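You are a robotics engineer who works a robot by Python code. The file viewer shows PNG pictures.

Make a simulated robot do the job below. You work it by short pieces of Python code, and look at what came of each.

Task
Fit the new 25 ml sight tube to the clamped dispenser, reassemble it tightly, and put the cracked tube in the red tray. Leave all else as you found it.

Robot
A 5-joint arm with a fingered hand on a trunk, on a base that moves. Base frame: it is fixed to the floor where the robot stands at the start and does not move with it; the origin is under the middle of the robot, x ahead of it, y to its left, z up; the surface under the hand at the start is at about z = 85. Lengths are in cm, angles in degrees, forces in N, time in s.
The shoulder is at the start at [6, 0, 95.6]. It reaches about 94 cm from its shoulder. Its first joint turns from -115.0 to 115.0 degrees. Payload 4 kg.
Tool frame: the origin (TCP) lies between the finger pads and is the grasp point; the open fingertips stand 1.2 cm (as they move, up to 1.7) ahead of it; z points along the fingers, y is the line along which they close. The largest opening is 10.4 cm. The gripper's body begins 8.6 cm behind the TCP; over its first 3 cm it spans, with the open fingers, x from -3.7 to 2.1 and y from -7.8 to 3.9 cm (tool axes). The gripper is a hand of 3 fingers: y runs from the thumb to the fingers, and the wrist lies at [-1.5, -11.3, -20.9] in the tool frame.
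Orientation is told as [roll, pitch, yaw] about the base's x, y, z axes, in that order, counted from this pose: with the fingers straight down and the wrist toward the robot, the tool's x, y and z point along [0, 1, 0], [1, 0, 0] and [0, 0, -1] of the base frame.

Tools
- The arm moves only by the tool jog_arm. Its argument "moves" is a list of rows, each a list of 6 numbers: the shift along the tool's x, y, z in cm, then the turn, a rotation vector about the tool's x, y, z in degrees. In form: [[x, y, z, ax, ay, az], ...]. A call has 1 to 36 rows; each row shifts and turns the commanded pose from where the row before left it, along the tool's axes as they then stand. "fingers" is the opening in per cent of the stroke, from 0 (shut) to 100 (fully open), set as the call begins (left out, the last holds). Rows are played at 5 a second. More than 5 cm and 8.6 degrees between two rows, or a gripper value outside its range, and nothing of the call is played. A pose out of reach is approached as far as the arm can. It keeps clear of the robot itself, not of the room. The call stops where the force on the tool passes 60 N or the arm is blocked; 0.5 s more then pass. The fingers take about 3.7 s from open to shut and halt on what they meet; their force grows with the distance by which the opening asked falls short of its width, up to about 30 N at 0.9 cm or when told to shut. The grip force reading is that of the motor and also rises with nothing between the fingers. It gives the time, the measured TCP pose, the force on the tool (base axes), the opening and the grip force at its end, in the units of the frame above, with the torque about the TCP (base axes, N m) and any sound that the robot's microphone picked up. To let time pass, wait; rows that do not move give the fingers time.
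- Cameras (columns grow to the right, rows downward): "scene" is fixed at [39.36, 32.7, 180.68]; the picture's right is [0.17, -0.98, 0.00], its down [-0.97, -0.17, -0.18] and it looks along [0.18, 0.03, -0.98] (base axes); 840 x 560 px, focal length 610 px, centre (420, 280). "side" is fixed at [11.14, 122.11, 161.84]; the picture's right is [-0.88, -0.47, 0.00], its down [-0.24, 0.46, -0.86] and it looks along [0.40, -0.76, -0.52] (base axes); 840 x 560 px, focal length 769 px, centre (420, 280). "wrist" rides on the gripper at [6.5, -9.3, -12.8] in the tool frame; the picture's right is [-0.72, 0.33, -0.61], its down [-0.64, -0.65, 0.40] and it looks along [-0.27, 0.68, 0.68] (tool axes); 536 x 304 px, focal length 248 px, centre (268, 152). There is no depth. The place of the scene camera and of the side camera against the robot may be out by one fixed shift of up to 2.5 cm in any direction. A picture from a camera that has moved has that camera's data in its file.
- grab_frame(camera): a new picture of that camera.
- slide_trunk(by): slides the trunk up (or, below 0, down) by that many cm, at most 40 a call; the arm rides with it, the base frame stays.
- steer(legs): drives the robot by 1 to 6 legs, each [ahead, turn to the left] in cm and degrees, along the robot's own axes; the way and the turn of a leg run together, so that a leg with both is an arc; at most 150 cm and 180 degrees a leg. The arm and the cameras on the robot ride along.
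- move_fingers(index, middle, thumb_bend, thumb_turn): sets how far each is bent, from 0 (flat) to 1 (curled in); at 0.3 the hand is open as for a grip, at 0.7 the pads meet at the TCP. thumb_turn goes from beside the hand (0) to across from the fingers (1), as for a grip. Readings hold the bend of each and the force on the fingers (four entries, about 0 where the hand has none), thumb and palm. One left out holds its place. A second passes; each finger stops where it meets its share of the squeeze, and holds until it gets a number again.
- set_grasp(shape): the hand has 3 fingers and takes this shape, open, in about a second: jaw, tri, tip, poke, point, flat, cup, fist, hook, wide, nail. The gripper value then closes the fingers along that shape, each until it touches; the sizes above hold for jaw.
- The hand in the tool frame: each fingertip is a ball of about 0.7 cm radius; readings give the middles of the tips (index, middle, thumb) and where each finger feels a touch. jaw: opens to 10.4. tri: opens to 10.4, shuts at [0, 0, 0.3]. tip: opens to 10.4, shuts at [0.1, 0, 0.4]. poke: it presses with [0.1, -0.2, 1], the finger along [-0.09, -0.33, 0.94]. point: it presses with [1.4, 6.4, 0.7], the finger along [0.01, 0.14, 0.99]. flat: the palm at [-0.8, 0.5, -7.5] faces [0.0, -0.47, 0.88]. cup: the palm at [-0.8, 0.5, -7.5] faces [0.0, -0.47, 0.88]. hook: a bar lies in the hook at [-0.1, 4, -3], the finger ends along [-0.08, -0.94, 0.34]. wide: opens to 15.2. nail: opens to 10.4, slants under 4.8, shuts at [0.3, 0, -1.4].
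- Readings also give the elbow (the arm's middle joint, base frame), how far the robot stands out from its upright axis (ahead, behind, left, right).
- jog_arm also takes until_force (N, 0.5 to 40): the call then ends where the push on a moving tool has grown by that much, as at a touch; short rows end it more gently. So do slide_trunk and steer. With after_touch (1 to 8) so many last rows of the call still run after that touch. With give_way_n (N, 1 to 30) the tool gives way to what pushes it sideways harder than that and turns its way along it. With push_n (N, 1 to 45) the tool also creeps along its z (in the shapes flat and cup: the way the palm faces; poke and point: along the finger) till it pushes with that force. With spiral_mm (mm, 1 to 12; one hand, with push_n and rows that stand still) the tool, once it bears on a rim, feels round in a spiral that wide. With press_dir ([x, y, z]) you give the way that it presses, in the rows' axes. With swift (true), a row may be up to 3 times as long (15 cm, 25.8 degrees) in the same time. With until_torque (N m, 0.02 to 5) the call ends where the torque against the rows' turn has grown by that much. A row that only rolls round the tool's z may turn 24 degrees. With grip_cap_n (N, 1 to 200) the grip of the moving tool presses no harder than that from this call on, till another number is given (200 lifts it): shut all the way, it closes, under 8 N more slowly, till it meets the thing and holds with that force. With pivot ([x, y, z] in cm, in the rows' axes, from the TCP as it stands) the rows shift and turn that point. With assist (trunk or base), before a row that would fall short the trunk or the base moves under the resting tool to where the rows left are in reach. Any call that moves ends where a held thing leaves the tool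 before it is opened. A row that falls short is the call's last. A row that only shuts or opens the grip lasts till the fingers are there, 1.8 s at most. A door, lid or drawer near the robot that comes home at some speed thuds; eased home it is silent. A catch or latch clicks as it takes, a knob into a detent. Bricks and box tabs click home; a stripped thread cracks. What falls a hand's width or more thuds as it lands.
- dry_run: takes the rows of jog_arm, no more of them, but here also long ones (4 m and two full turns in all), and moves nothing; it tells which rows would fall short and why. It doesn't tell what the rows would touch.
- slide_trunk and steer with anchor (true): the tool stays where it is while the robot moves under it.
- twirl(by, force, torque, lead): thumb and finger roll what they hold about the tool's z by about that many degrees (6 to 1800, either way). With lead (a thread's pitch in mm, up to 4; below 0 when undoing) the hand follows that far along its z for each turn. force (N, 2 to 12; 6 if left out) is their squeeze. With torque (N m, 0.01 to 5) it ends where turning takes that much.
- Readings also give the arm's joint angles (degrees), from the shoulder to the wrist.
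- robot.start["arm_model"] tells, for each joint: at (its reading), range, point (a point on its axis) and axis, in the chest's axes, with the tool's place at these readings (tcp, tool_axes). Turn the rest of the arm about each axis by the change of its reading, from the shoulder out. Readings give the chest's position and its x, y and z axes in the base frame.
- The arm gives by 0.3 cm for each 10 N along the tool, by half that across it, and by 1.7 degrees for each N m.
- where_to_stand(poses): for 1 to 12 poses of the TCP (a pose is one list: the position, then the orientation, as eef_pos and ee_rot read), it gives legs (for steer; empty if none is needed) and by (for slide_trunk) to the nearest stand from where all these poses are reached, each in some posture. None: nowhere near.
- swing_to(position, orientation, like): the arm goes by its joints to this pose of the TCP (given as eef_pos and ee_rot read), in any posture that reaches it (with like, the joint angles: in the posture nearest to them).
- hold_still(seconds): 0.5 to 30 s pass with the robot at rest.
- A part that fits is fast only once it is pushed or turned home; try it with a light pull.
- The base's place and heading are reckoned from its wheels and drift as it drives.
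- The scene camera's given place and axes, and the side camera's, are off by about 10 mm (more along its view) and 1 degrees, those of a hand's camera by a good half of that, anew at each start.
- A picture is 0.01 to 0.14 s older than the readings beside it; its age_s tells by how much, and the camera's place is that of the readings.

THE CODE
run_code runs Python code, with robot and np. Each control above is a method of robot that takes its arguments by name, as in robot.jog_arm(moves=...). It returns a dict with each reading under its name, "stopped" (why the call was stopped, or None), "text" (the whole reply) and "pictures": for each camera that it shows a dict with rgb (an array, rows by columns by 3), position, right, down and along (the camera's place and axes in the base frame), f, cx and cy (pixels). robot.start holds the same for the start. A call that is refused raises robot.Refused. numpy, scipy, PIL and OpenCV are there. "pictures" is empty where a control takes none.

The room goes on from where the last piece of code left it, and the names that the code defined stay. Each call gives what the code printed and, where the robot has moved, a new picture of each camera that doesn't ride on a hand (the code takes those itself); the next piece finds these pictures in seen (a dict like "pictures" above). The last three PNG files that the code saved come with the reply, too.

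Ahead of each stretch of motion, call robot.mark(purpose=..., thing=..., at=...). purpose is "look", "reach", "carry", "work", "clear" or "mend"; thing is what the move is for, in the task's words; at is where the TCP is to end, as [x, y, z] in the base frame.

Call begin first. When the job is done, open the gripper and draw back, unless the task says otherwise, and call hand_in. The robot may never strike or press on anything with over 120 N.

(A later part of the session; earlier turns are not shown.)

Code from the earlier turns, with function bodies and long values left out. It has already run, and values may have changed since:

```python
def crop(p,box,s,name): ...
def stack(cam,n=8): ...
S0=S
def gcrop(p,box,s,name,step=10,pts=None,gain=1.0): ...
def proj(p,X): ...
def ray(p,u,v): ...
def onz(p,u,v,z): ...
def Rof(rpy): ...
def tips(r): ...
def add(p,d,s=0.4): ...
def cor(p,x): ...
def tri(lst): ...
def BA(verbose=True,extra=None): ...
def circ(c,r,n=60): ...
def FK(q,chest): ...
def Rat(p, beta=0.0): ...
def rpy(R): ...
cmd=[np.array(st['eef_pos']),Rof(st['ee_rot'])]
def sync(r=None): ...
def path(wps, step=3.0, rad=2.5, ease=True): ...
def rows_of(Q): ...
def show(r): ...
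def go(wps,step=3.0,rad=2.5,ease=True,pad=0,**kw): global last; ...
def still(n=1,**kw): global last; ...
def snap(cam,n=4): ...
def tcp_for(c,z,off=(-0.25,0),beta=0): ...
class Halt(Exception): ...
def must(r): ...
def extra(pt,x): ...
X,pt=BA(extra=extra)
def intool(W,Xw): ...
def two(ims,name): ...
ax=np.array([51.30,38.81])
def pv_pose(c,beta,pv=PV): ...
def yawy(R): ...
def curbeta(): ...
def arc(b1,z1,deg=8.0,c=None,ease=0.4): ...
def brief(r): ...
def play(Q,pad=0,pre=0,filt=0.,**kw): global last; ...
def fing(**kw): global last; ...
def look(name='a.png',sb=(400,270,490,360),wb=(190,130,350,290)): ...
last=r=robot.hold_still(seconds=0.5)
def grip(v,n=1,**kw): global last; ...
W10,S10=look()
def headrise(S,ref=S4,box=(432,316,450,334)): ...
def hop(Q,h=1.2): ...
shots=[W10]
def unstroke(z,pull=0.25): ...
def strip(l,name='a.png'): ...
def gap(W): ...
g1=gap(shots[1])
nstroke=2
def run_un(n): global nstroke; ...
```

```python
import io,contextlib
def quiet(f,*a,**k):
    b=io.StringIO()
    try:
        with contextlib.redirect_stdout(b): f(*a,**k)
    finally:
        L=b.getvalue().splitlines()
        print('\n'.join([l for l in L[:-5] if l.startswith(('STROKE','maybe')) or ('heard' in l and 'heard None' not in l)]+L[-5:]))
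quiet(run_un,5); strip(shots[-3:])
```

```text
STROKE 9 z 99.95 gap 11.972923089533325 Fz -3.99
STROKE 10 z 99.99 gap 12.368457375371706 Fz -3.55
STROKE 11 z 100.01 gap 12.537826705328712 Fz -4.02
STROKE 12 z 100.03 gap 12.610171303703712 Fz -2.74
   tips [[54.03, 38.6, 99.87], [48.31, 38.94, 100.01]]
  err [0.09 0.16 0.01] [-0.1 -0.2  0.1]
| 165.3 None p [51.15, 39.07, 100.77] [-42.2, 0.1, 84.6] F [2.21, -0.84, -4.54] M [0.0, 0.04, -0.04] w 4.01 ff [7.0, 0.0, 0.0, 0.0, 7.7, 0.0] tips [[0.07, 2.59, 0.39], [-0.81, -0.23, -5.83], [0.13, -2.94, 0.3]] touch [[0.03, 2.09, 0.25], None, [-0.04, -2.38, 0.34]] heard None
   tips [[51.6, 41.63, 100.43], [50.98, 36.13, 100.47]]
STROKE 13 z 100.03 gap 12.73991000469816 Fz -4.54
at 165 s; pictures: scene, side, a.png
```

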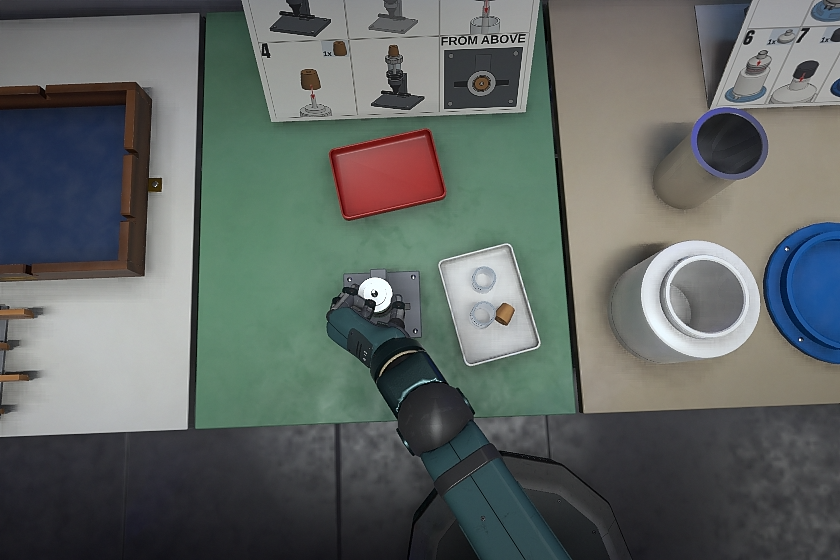

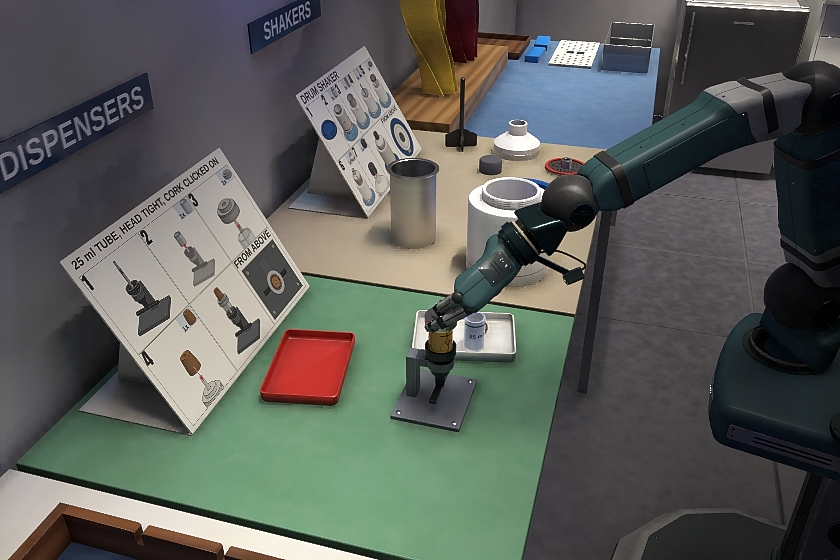

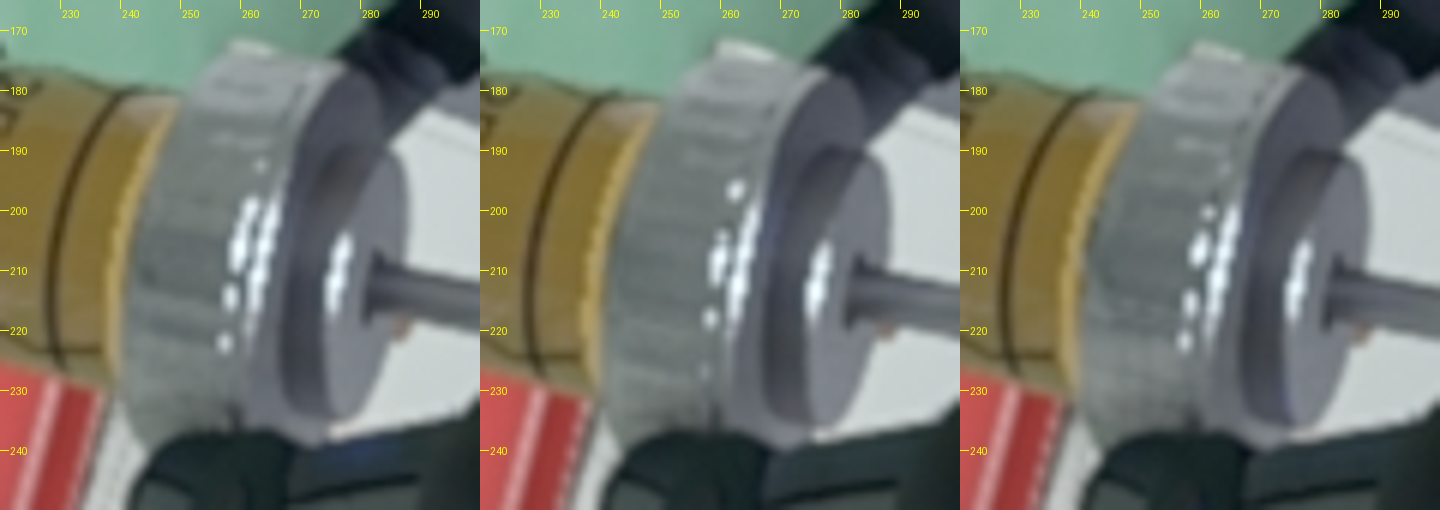

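```python
from scipy.ndimage import gaussian_filter1d
def gap2(W):
    a=np.asarray(W['rgb'],float); out=[]
    for v in range(207,219):
        l=a[v,214:262,0]
        i=np.argmin(l[4:28]-0.5*(l[2:26]+l[6:30]))+4; d=(l[i-1]-l[i+1])/(2*(l[i-1]-2*l[i]+l[i+1])+1e-9)
        m=a[v,272:292].mean(1); w=np.clip(m-0.6*m.max(),0,None)
        out.append(272+(w*np.arange(20)).sum()/w.sum()-(214+i+d))
    return float(np.median(out))
print(np.round([gap2(s) for s in shots],2))
gcrop(shots[-1],(190,160,320,260),9,'a.png',gain=1.6)
```

```text
[42.54 43.92 44.56 44.63 45.52 45.5  45.92 46.45 46.85 47.07 47.62 47.94
 48.59]
at 165 s; pictures: a.png
```

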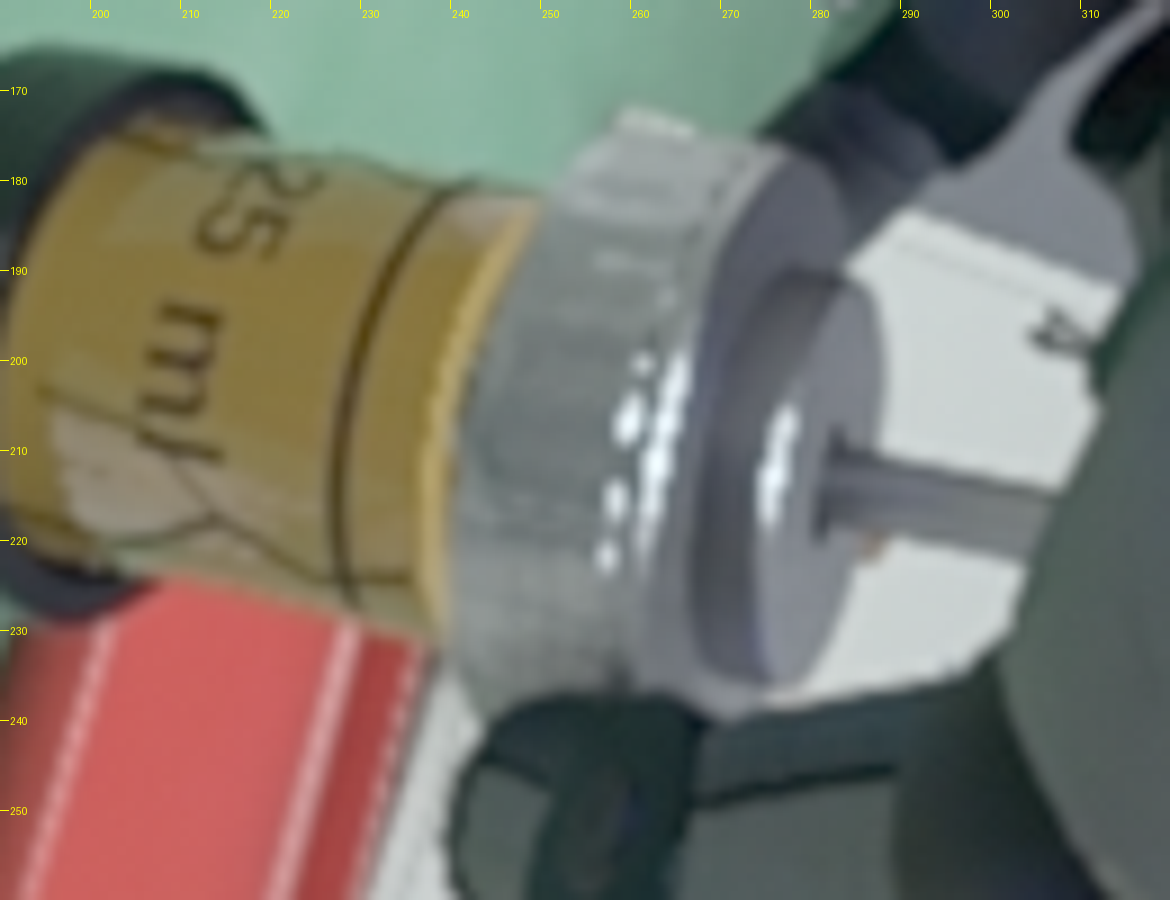

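```python
def run_un(n):
    global nstroke
    for i in range(n):
        z=99.72+0.031*(nstroke-1)
        must(grip(52)); r=unstroke(z,0.48); nstroke+=1
        print('STROKE',nstroke,'z',round(z,2),'gap',round(gap2(shots[-1]),2),'Fz',r['mean force'][2])
        if r['mean force'][2]>-1.5 or abs(gap2(shots[-1])-gap2(shots[-2]))>1.4 or r.get('heard'): print('maybe free'); break
quiet(run_un,4); strip(shots[-3:])
```

```text
STROKE 14 z 100.09 gap 48.78 Fz -4.37
STROKE 15 z 100.12 gap 49.47 Fz -3.66
STROKE 16 z 100.15 gap 49.79 Fz -5.18
  err [-0.06 -0.08  0.2 ] [-0.  -0.2  0.2]
| 211.1 None p [51.0, 38.83, 101.11] [-42.2, 0.0, 84.7] F [1.46, 1.35, -1.17] M [0.01, 0.01, -0.01] w 4.1 ff [8.0, 0.0, 0.0, 0.0, 6.1, 0.0] tips [[0.03, 2.58, 0.38], [-0.86, -0.24, -5.86], [0.01, -2.83, 0.21]] touch [[0.13, 2.18, 0.25], None, [-0.13, -2.3, 0.3]] heard None
   tips [[51.47, 41.38, 100.81], [50.87, 36.0, 100.95]]
STROKE 17 z 100.19 gap 51.62 Fz -1.17
maybe free
at 211 s; pictures: scene, side, a.png
```

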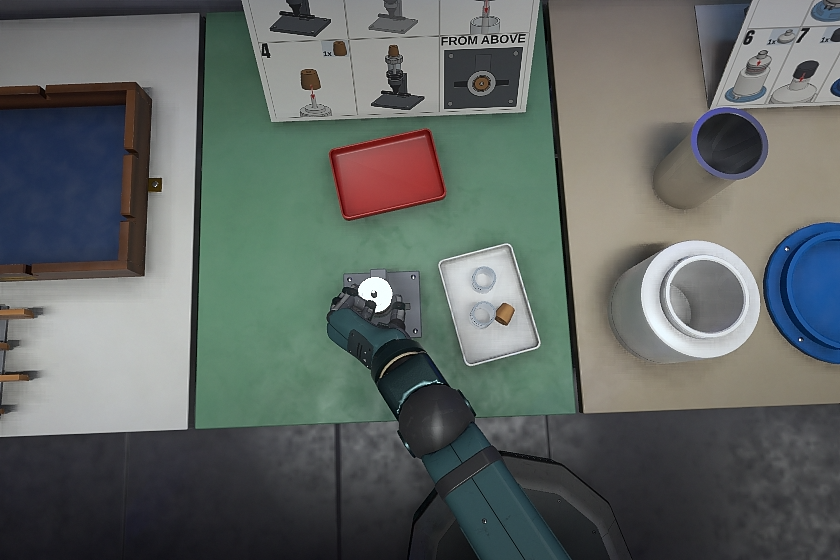

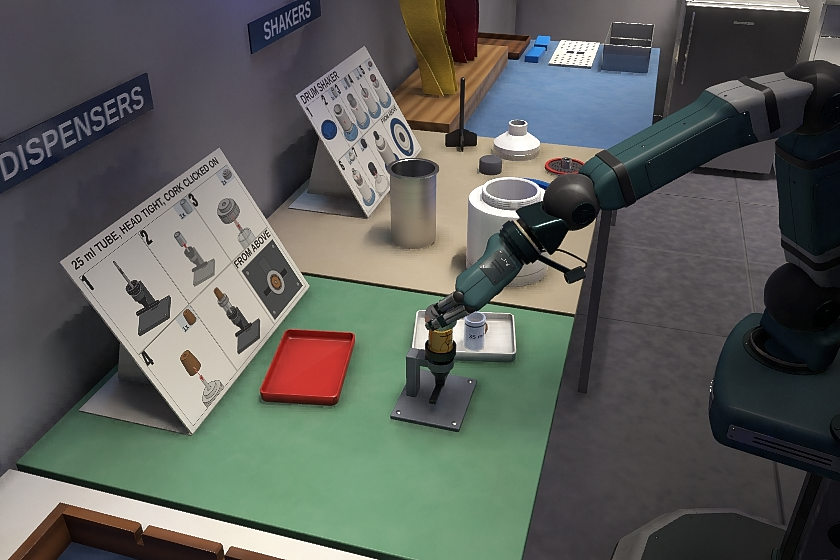

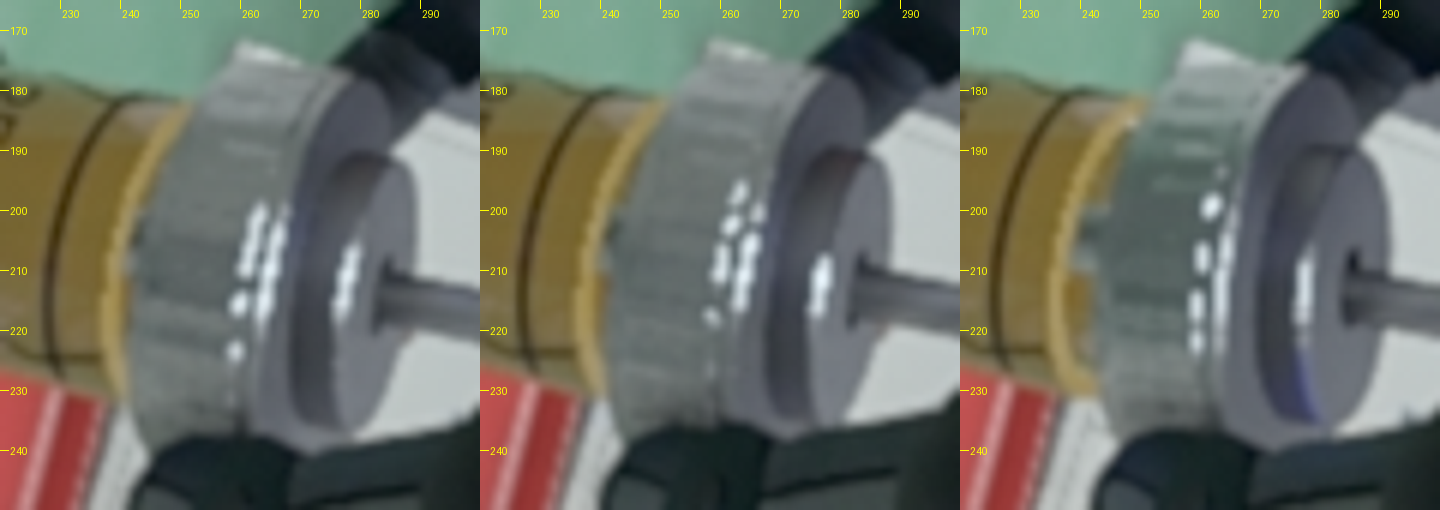

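```python
def pvpath(wps,step=3.0,rad=2.5,ease=True):
    # waypoints for the pinch point [x,y,z,beta]
    return path([np.r_[pv_pose(w[:3],w[3])[0],w[3]] for w in wps],step,rad,ease)
robot.mark(purpose='carry',thing='head of the dispenser: lift it off and set it on the mat',at=[50.,55.,86.3])
r=must(play(pvpath([[*ax,101.6,-38],[*ax,105.8,-38]],step=0.7,rad=0.3),pad=2,until_force=6))
W11,S11=look(sb=(400,250,490,350)); C11=snap('scene'); r11=r
gcrop(C11,(335,255,415,335),10,'b.png')
```

```text
err [0.02 0.24 0.07] [-0.1 -0.3  0.4]
| 213.9 None p [51.1, 39.16, 106.13] [-38.3, 0.1, 82.3] F [-0.23, 0.11, -0.35] M [-0.03, 0.02, 0.02] w 4.05 ff [7.5, 0.1, 0.0, 0.0, 7.5, 0.1] tips [[0.03, 2.58, 0.38], [-0.86, -0.24, -5.86], [0.11, -2.86, 0.34]] touch [[0.09, 2.17, 0.33], None, [0.0, -2.24, 0.3]] heard None
at 214 s; pictures: scene, side, a.png, b.png
```

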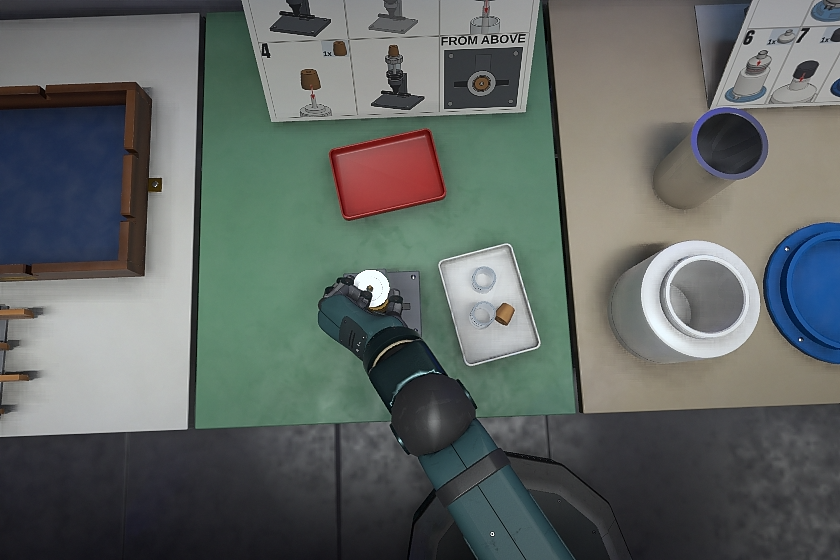

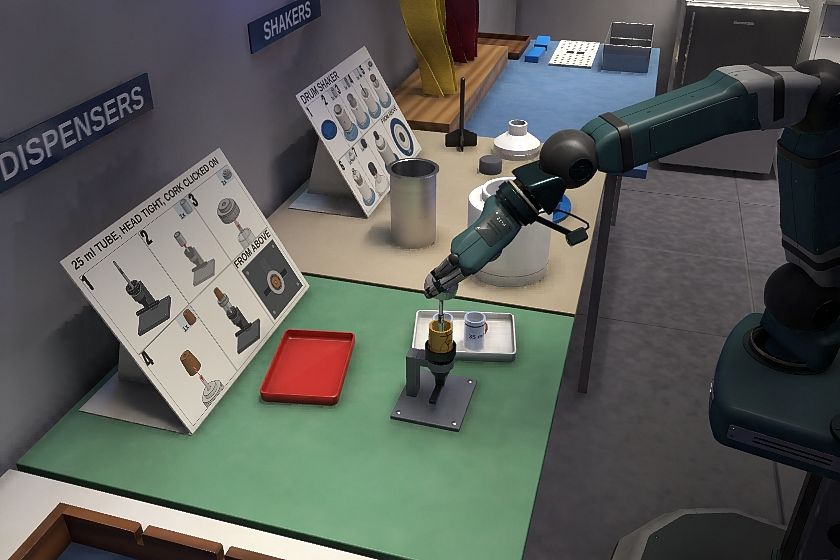

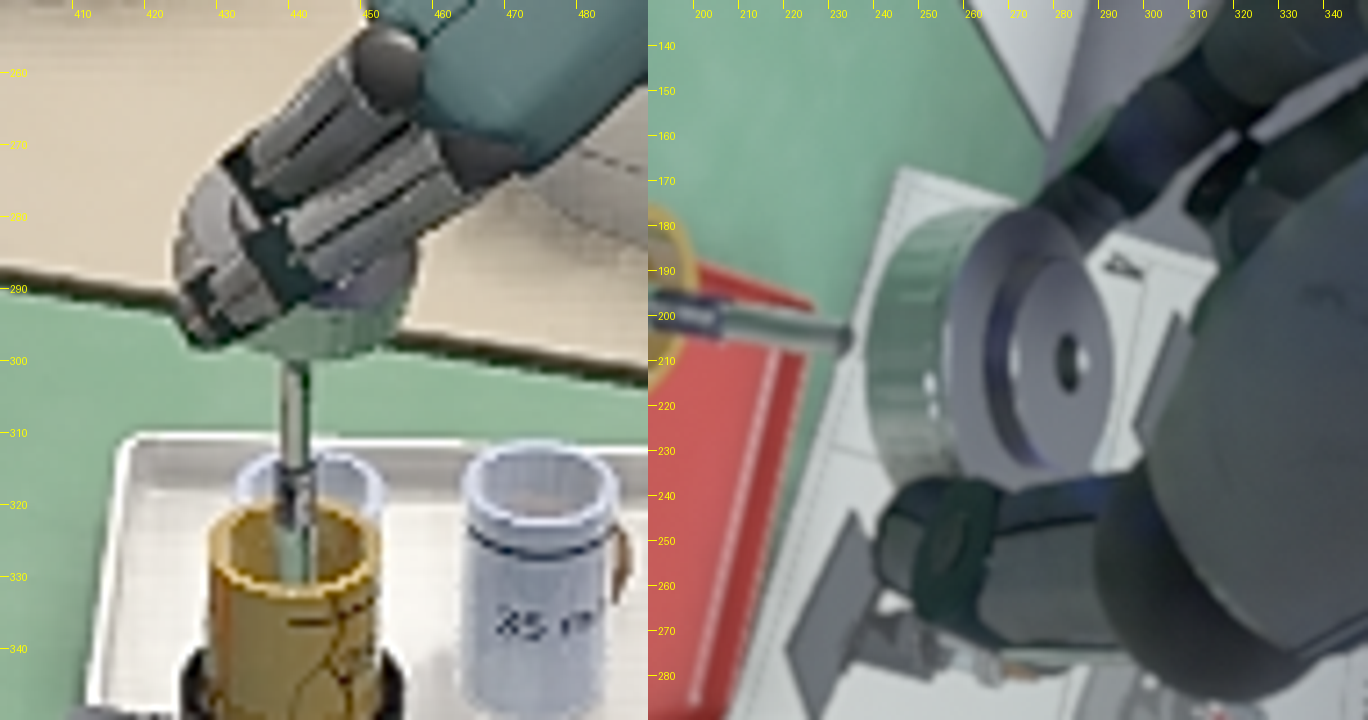

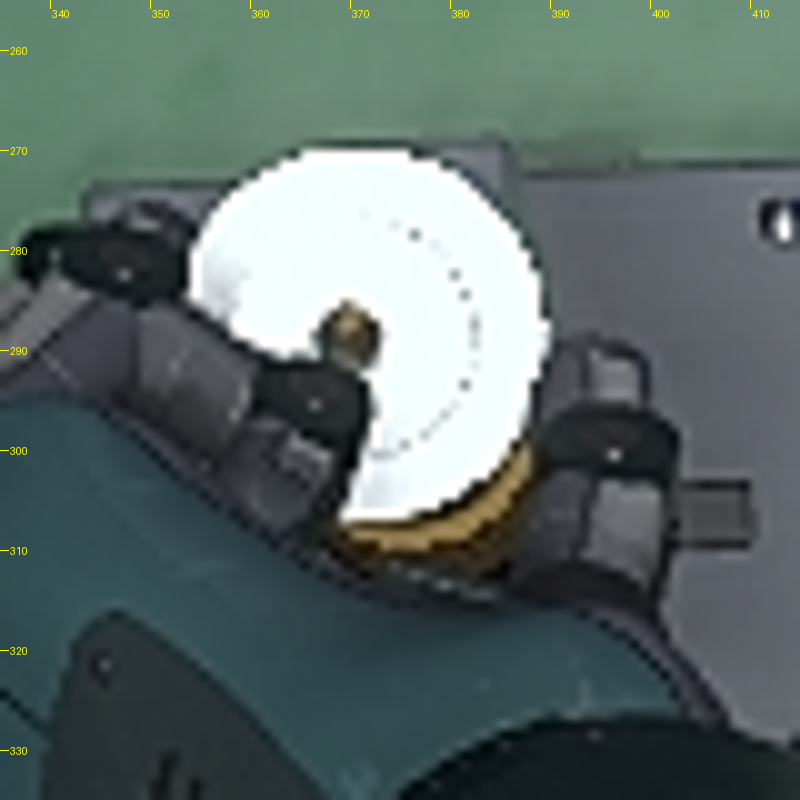

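```python
hs=[50.,54.]
r=must(play(pvpath([[50.2,51.5,105.5,-38],[*hs,96,-38],[*hs,86.8,-38]],step=3.5,rad=5),filt=0.4))
r=play(pvpath([[*hs,85.4,-38]],step=0.2,ease=False),until_force=2.5); print(tips(r).round(2))
def look2(name='a.png',wb=(190,130,350,290)):
    u=proj(cor(S0,X),last['eef_pos']).astype(int)
    return look(name,sb=(u[0]-45,u[1]-50,u[0]+45,u[1]+40),wb=wb)
W12,S12=look2()
```

```text
err [-0.06 -0.    0.02] [-0.  0. -0.]
| 216.9 None p [49.71, 54.07, 87.08] [-38.0, 0.0, 91.8] F [-0.1, -0.2, -1.0] M [0.03, -0.02, 0.02] w 3.99 ff [7.3, 0.1, 0.0, 0.0, 7.3, 0.0] tips [[0.03, 2.58, 0.38], [-0.86, -0.24, -5.86], [-0.11, -2.95, 0.35]] touch [[0.13, 2.19, 0.32], None, [-0.12, -2.33, 0.27]] heard None
| 218.9 stopped in row 8: the force on the tool changed by as much as was asked; the commanded pose now lies on the row's line, as far along as the tool got p [49.82, 54.23, 86.26] [-38.0, 0.0, 91.8] F [0.2, -0.6, 1.0] M [-0.02, 0.03, 0.0] w 4.02 ff [7.3, 0.0, 0.0, 0.0, 7.7, 0.0] tips [[0.03, 2.58, 0.38], [-0.86, -0.24, -5.86], [0.03, -2.9, 0.29]] touch [[0.11, 2.2, 0.25], None, [-0.15, -2.37, 0.24]] heard None
[[49.95 56.82 85.94]
 [46.9  53.9  91.41]
 [50.07 51.34 86.01]]
at 219 s; pictures: scene, side, a.png
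```

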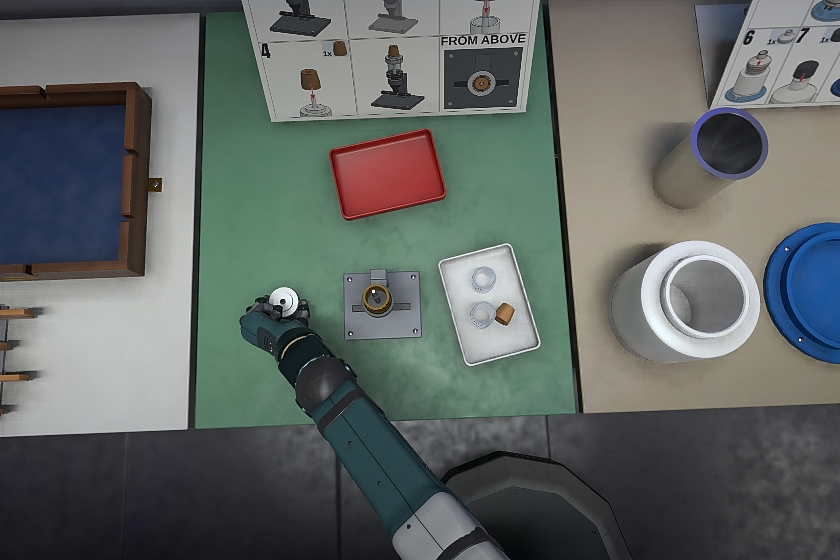

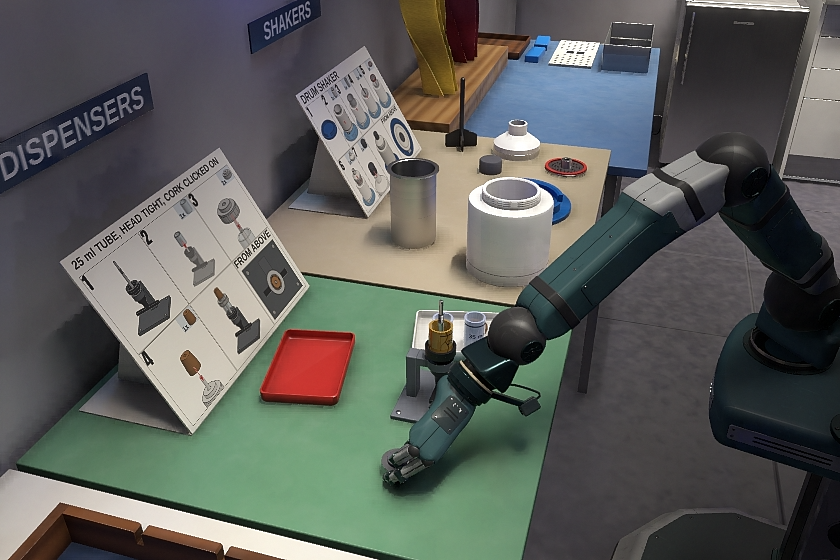

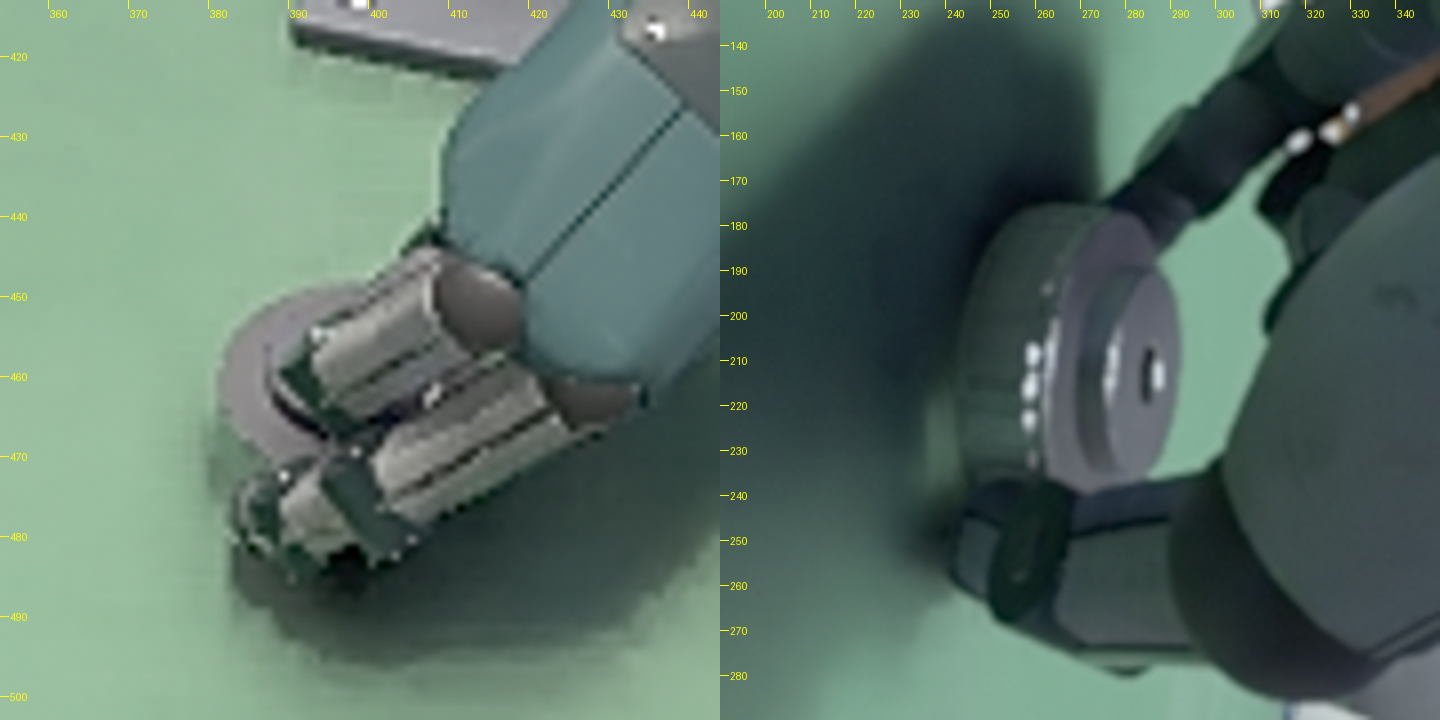

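```python
head_rel=last
robot.mark(purpose='clear',thing='head of the dispenser',at=[49.8,54.2,90.])
must(grip(55))
W13=snap('wrist'); C13=snap('scene'); r13=last; sync()
Cc=cor(C13,X); Sc=cor(S11,X)
print('old tube top',tri([(Sc,441.0,326.3),(Cc,376.2,297.2)]),'far top',tri([(Sc,443.2,317.8),(Cc,484.8,277.8)]))
gcrop(C13,(350,270,405,325),14,'b.png',gain=1.3)
robot.mark(purpose='reach',thing='cracked tube',at=[float(v) for v in pv_pose([*ax,97.8],25)[0]])
Q=pvpath([[50,54,95,-34],[50.5,49,104.5,-8],[*ax,104.5,22],[*ax,100.5,25]],step=2.6,rad=[4,4,2.5])
print(np.abs(np.array(rows_of(Q)[0])[:,3:]).max(),np.linalg.norm(np.array(rows_of(Q)[0])[:,3:],axis=1).max(),len(Q))
def dens(Q,deg=8.2):
    # split rows that turn too far
    out=[]; prev=np.r_[cmd[0],curbeta()]
    for q,row in zip(Q,rows_of(Q)[0]):
        n=int(np.ceil(max(np.linalg.norm(row[3:])/deg,np.linalg.norm(row[:3])/4.9,1e-6)))
        out+=[prev+(q-prev)*(k+1)/n for k in range(n)]; prev=q
    return np.array(out)
def fit(wps,step,rad):
    while True:
        Q=pvpath(wps,step,rad); R_=np.array(rows_of(Q)[0])
        if np.linalg.norm(R_[:,3:],axis=1).max()<8.5 and np.linalg.norm(R_[:,:3],axis=1).max()<4.9: return Q
        step*=0.95
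r=must(play(fit([[50,54,95,-30],[50.5,49,104.5,-5],[*ax,104.5,21],[*ax,100.5,25]],3.2,[4,4,2.5]),filt=0.5,fingers=48))
W14,S14=look(); r14=r
```

```text
| 220.2 None p [49.84, 54.12, 86.29] [-38.0, 0.0, 91.8] F [-0.16, 0.0, 0.19] M [0.02, 0.0, 0.02] w 5.72 ff [0.0, 0.1, 0.0, 0.1, 0.1, 0.1] tips [[-0.02, 3.49, 0.46], [-0.93, -0.45, -4.77], [-0.01, -3.76, 0.27]] touch None heard None
old tube top [51.32405244 38.79134198 98.83336572] far top [58.29906983 23.93329601 89.21385963]
11.887086600846587 13.943360711915162 17
  err [-0.13  0.07 -0.14] [-0.1 -0.   0. ]
| 225.8 None p [51.27, 38.76, 100.69] [24.9, 0.0, 8.0] F [0.4, -0.3, -0.2] M [0.03, 0.0, -0.02] w 4.99 ff [0.0, 0.1, 0.0, 0.2, 0.0, 0.0] tips [[0.02, 3.19, 0.4], [-0.91, -0.38, -4.75], [0.03, -3.26, 0.33]] touch None heard None
at 226 s; pictures: scene, side, b.png, a.png
```

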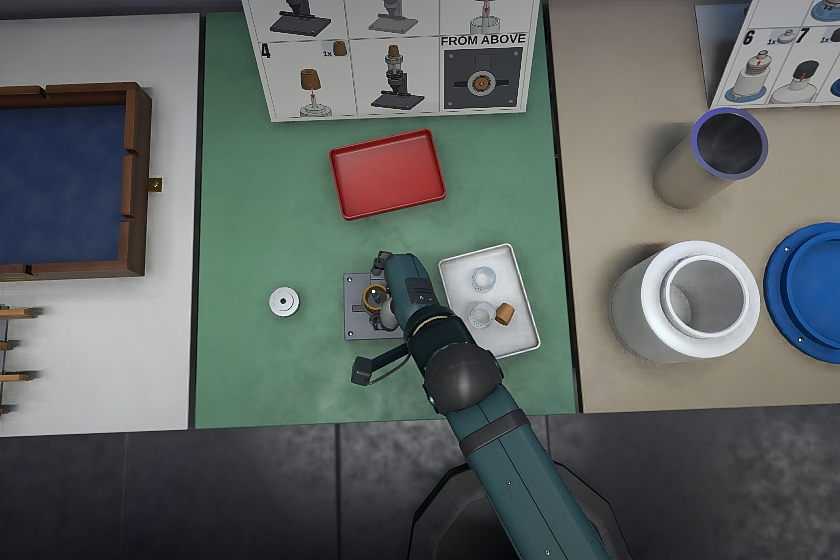

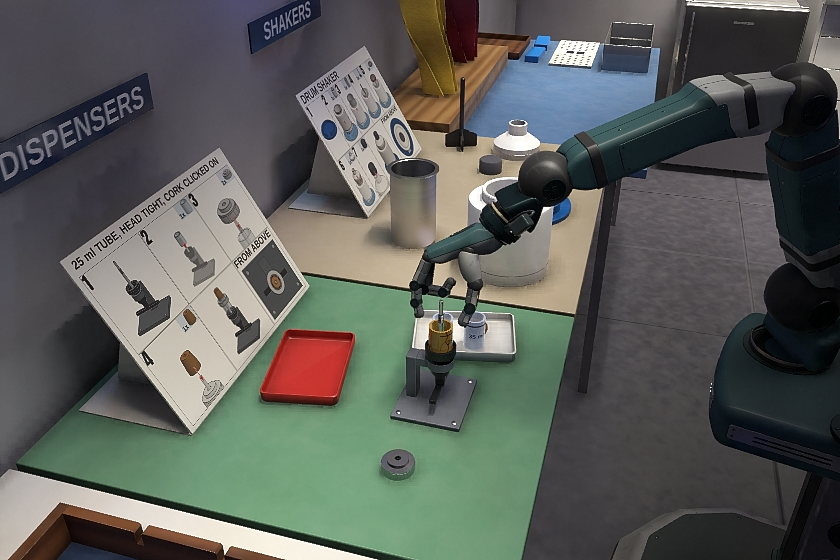

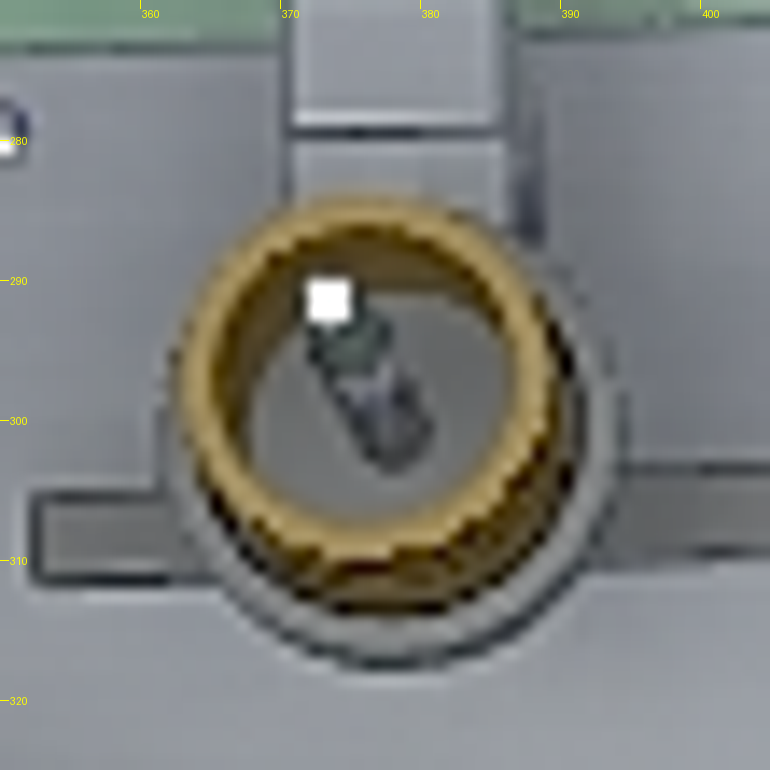

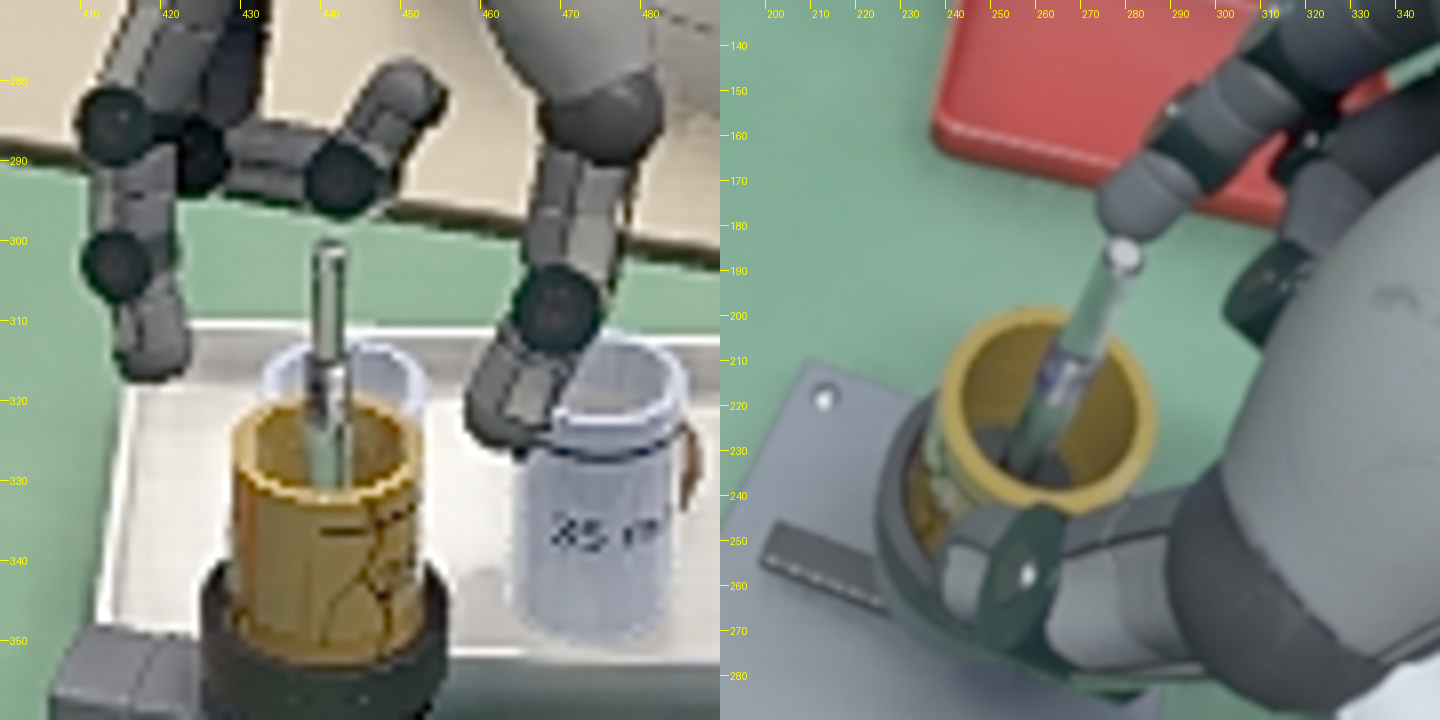

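```python
r=must(play(pvpath([[*ax,97.8,25]],step=1.2),filt=0.4,fingers=43))
r=must(grip(0,grip_cap_n=6)); print(tips(r).round(2))
Wg,Sg=look('b.png')
robot.mark(purpose='carry',thing='cracked tube: to the red tray',at=[73.,41.5,88.6])
r=must(play(pvpath([[*ax,107.6,25]],step=1.3),pad=0))
W15,S15=look(sb=(400,250,490,370)); C15=snap('scene')
```

```text
err [0.02 0.17 0.08] [-0.2 -0.   0. ]
| 226.8 None p [51.42, 38.86, 98.21] [24.8, 0.0, 8.0] F [-0.4, 0.4, -0.3] M [-0.01, 0.01, 0.04] w 4.53 ff [0.1, 0.1, 0.1, 0.1, 0.0, 0.1] tips [[0.02, 2.98, 0.37], [-0.91, -0.38, -4.75], [0.01, -3.0, 0.26]] touch None heard None
| 228.3 None p [51.4, 38.84, 98.26] [24.9, 0.0, 8.0] F [-0.2, 0.09, 0.31] M [-0.02, 0.0, -0.01] w 3.17 ff [4.7, 0.0, 0.1, 0.0, 5.4, 0.1] tips [[0.02, 2.3, 0.39], [-0.9, -0.23, -5.18], [0.0, -2.32, 0.3]] touch [[0.09, 1.71, 0.41], None, [-0.14, -1.64, 0.18]] heard None
[[ 53.65  39.34  97.91]
 [ 51.59  35.84 102.58]
 [ 49.08  38.64  97.99]]
  err [-0.02  0.05 -0.11] [-0.2 -0.   0. ]
| 230.7 None p [51.38, 38.74, 107.82] [24.8, 0.0, 8.0] F [0.1, -0.1, -0.4] M [0.01, 0.01, -0.03] w 3.05 ff [4.7, 0.0, 0.0, 0.0, 4.7, 0.0] tips [[0.02, 2.3, 0.39], [-0.9, -0.22, -5.89], [0.0, -2.32, 0.3]] touch [[0.05, 1.85, 0.48], None, [-0.16, -1.68, 0.39]] heard None
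at 231 s; pictures: scene, side, b.png, a.png
```

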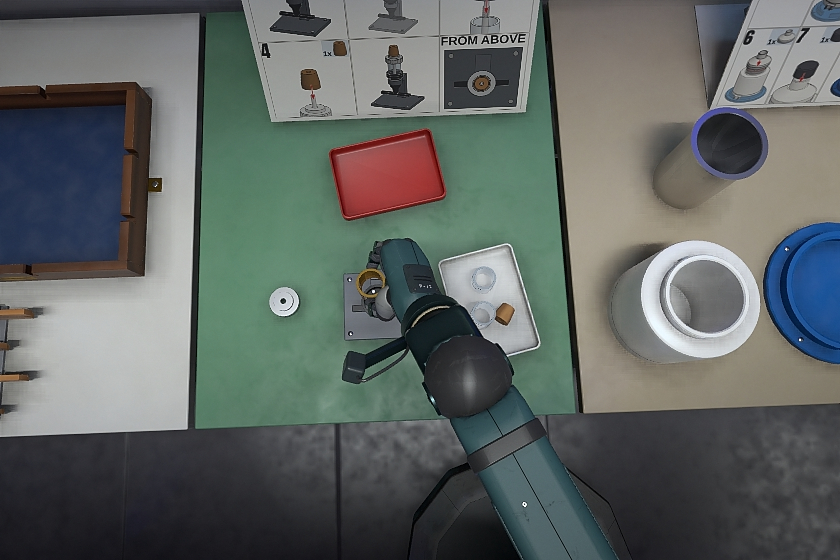

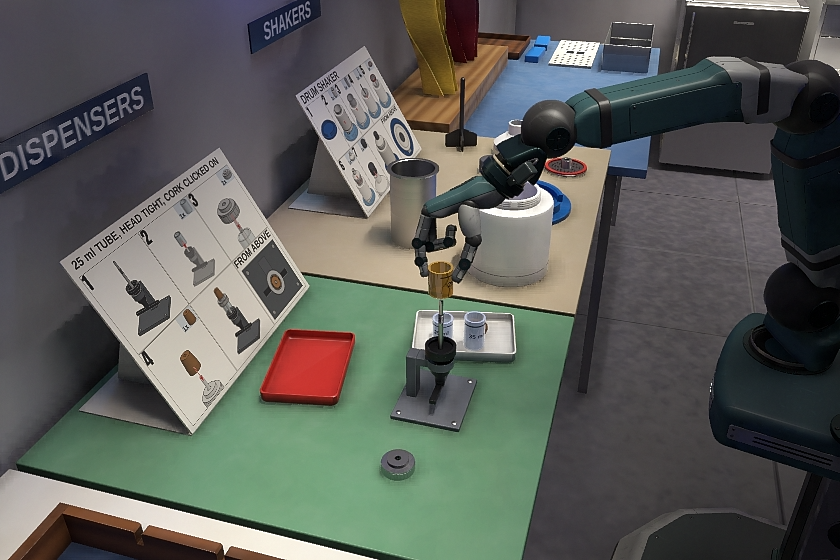

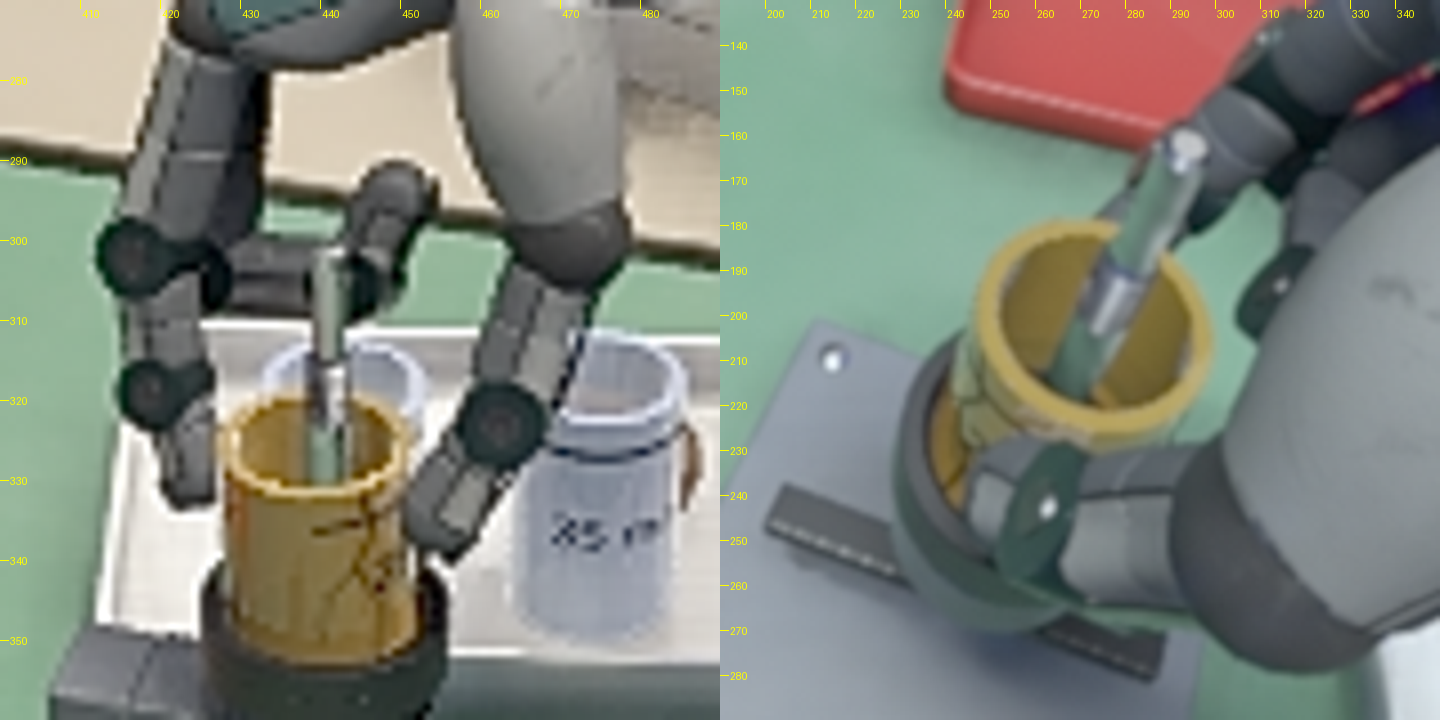

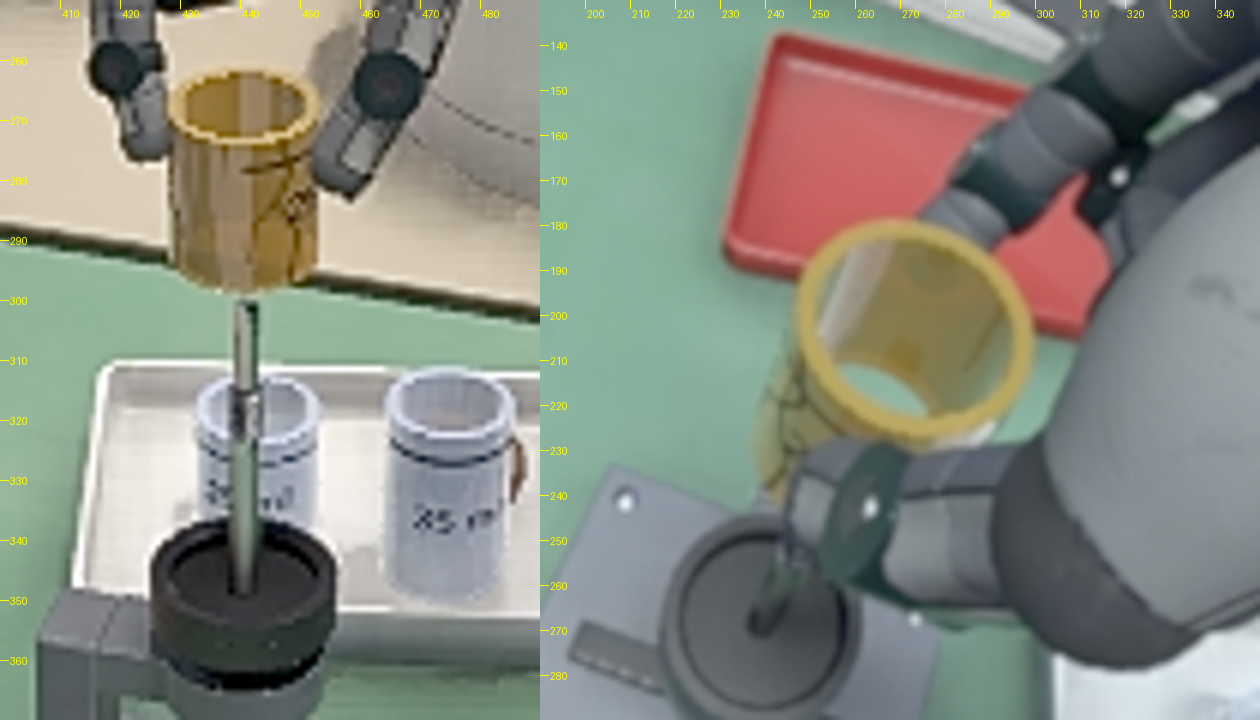

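```python
rt=onz(cor(C15,X),388,175,85.8)[:2]; print(rt)
r=must(play(fit([[rt[0]-2,rt[1]-0.2,106,25],[*rt,97,25],[*rt,89.4,25]],3.8,6),filt=0.4))
r=play(pvpath([[*rt,87.8,25]],step=0.2,ease=False),until_force=2.0); print(tips(r).round(2))
W16,S16=look2()
```

```text
[73.30980786 41.55201148]
  err [ 0.16 -0.03 -0.38] [-0.  -0.3  0.1]
| 233.9 None p [73.55, 41.39, 89.35] [25.0, -0.3, 0.0] F [1.2, -0.4, -0.3] M [-0.01, 0.02, 0.0] w 3.18 ff [4.8, 0.0, 0.0, 0.0, 4.8, 0.0] tips [[0.02, 2.3, 0.39], [-0.9, -0.22, -5.89], [0.1, -2.31, 0.3]] touch [[0.09, 1.79, 0.45], None, [0.0, -1.68, 0.09]] heard None
| 236.0 stopped in row 8: the force on the tool changed by as much as was asked; the commanded pose now lies on the row's line, as far along as the tool got p [73.21, 41.39, 88.52] [25.0, -0.3, -0.1] F [0.4, 1.0, 1.5] M [-0.02, -0.06, -0.02] w 3.17 ff [4.9, 0.1, 0.2, 0.0, 4.9, 0.1] tips [[0.05, 2.18, 0.34], [-0.9, -0.22, -5.89], [0.1, -2.31, 0.3]] touch [[0.07, 1.71, 0.42], None, [0.05, -1.68, 0.19]] heard None
[[75.39 41.58 88.24]
 [72.96 38.09 93.48]
 [70.9  41.61 88.28]]
at 236 s; pictures: scene, side, a.png
```

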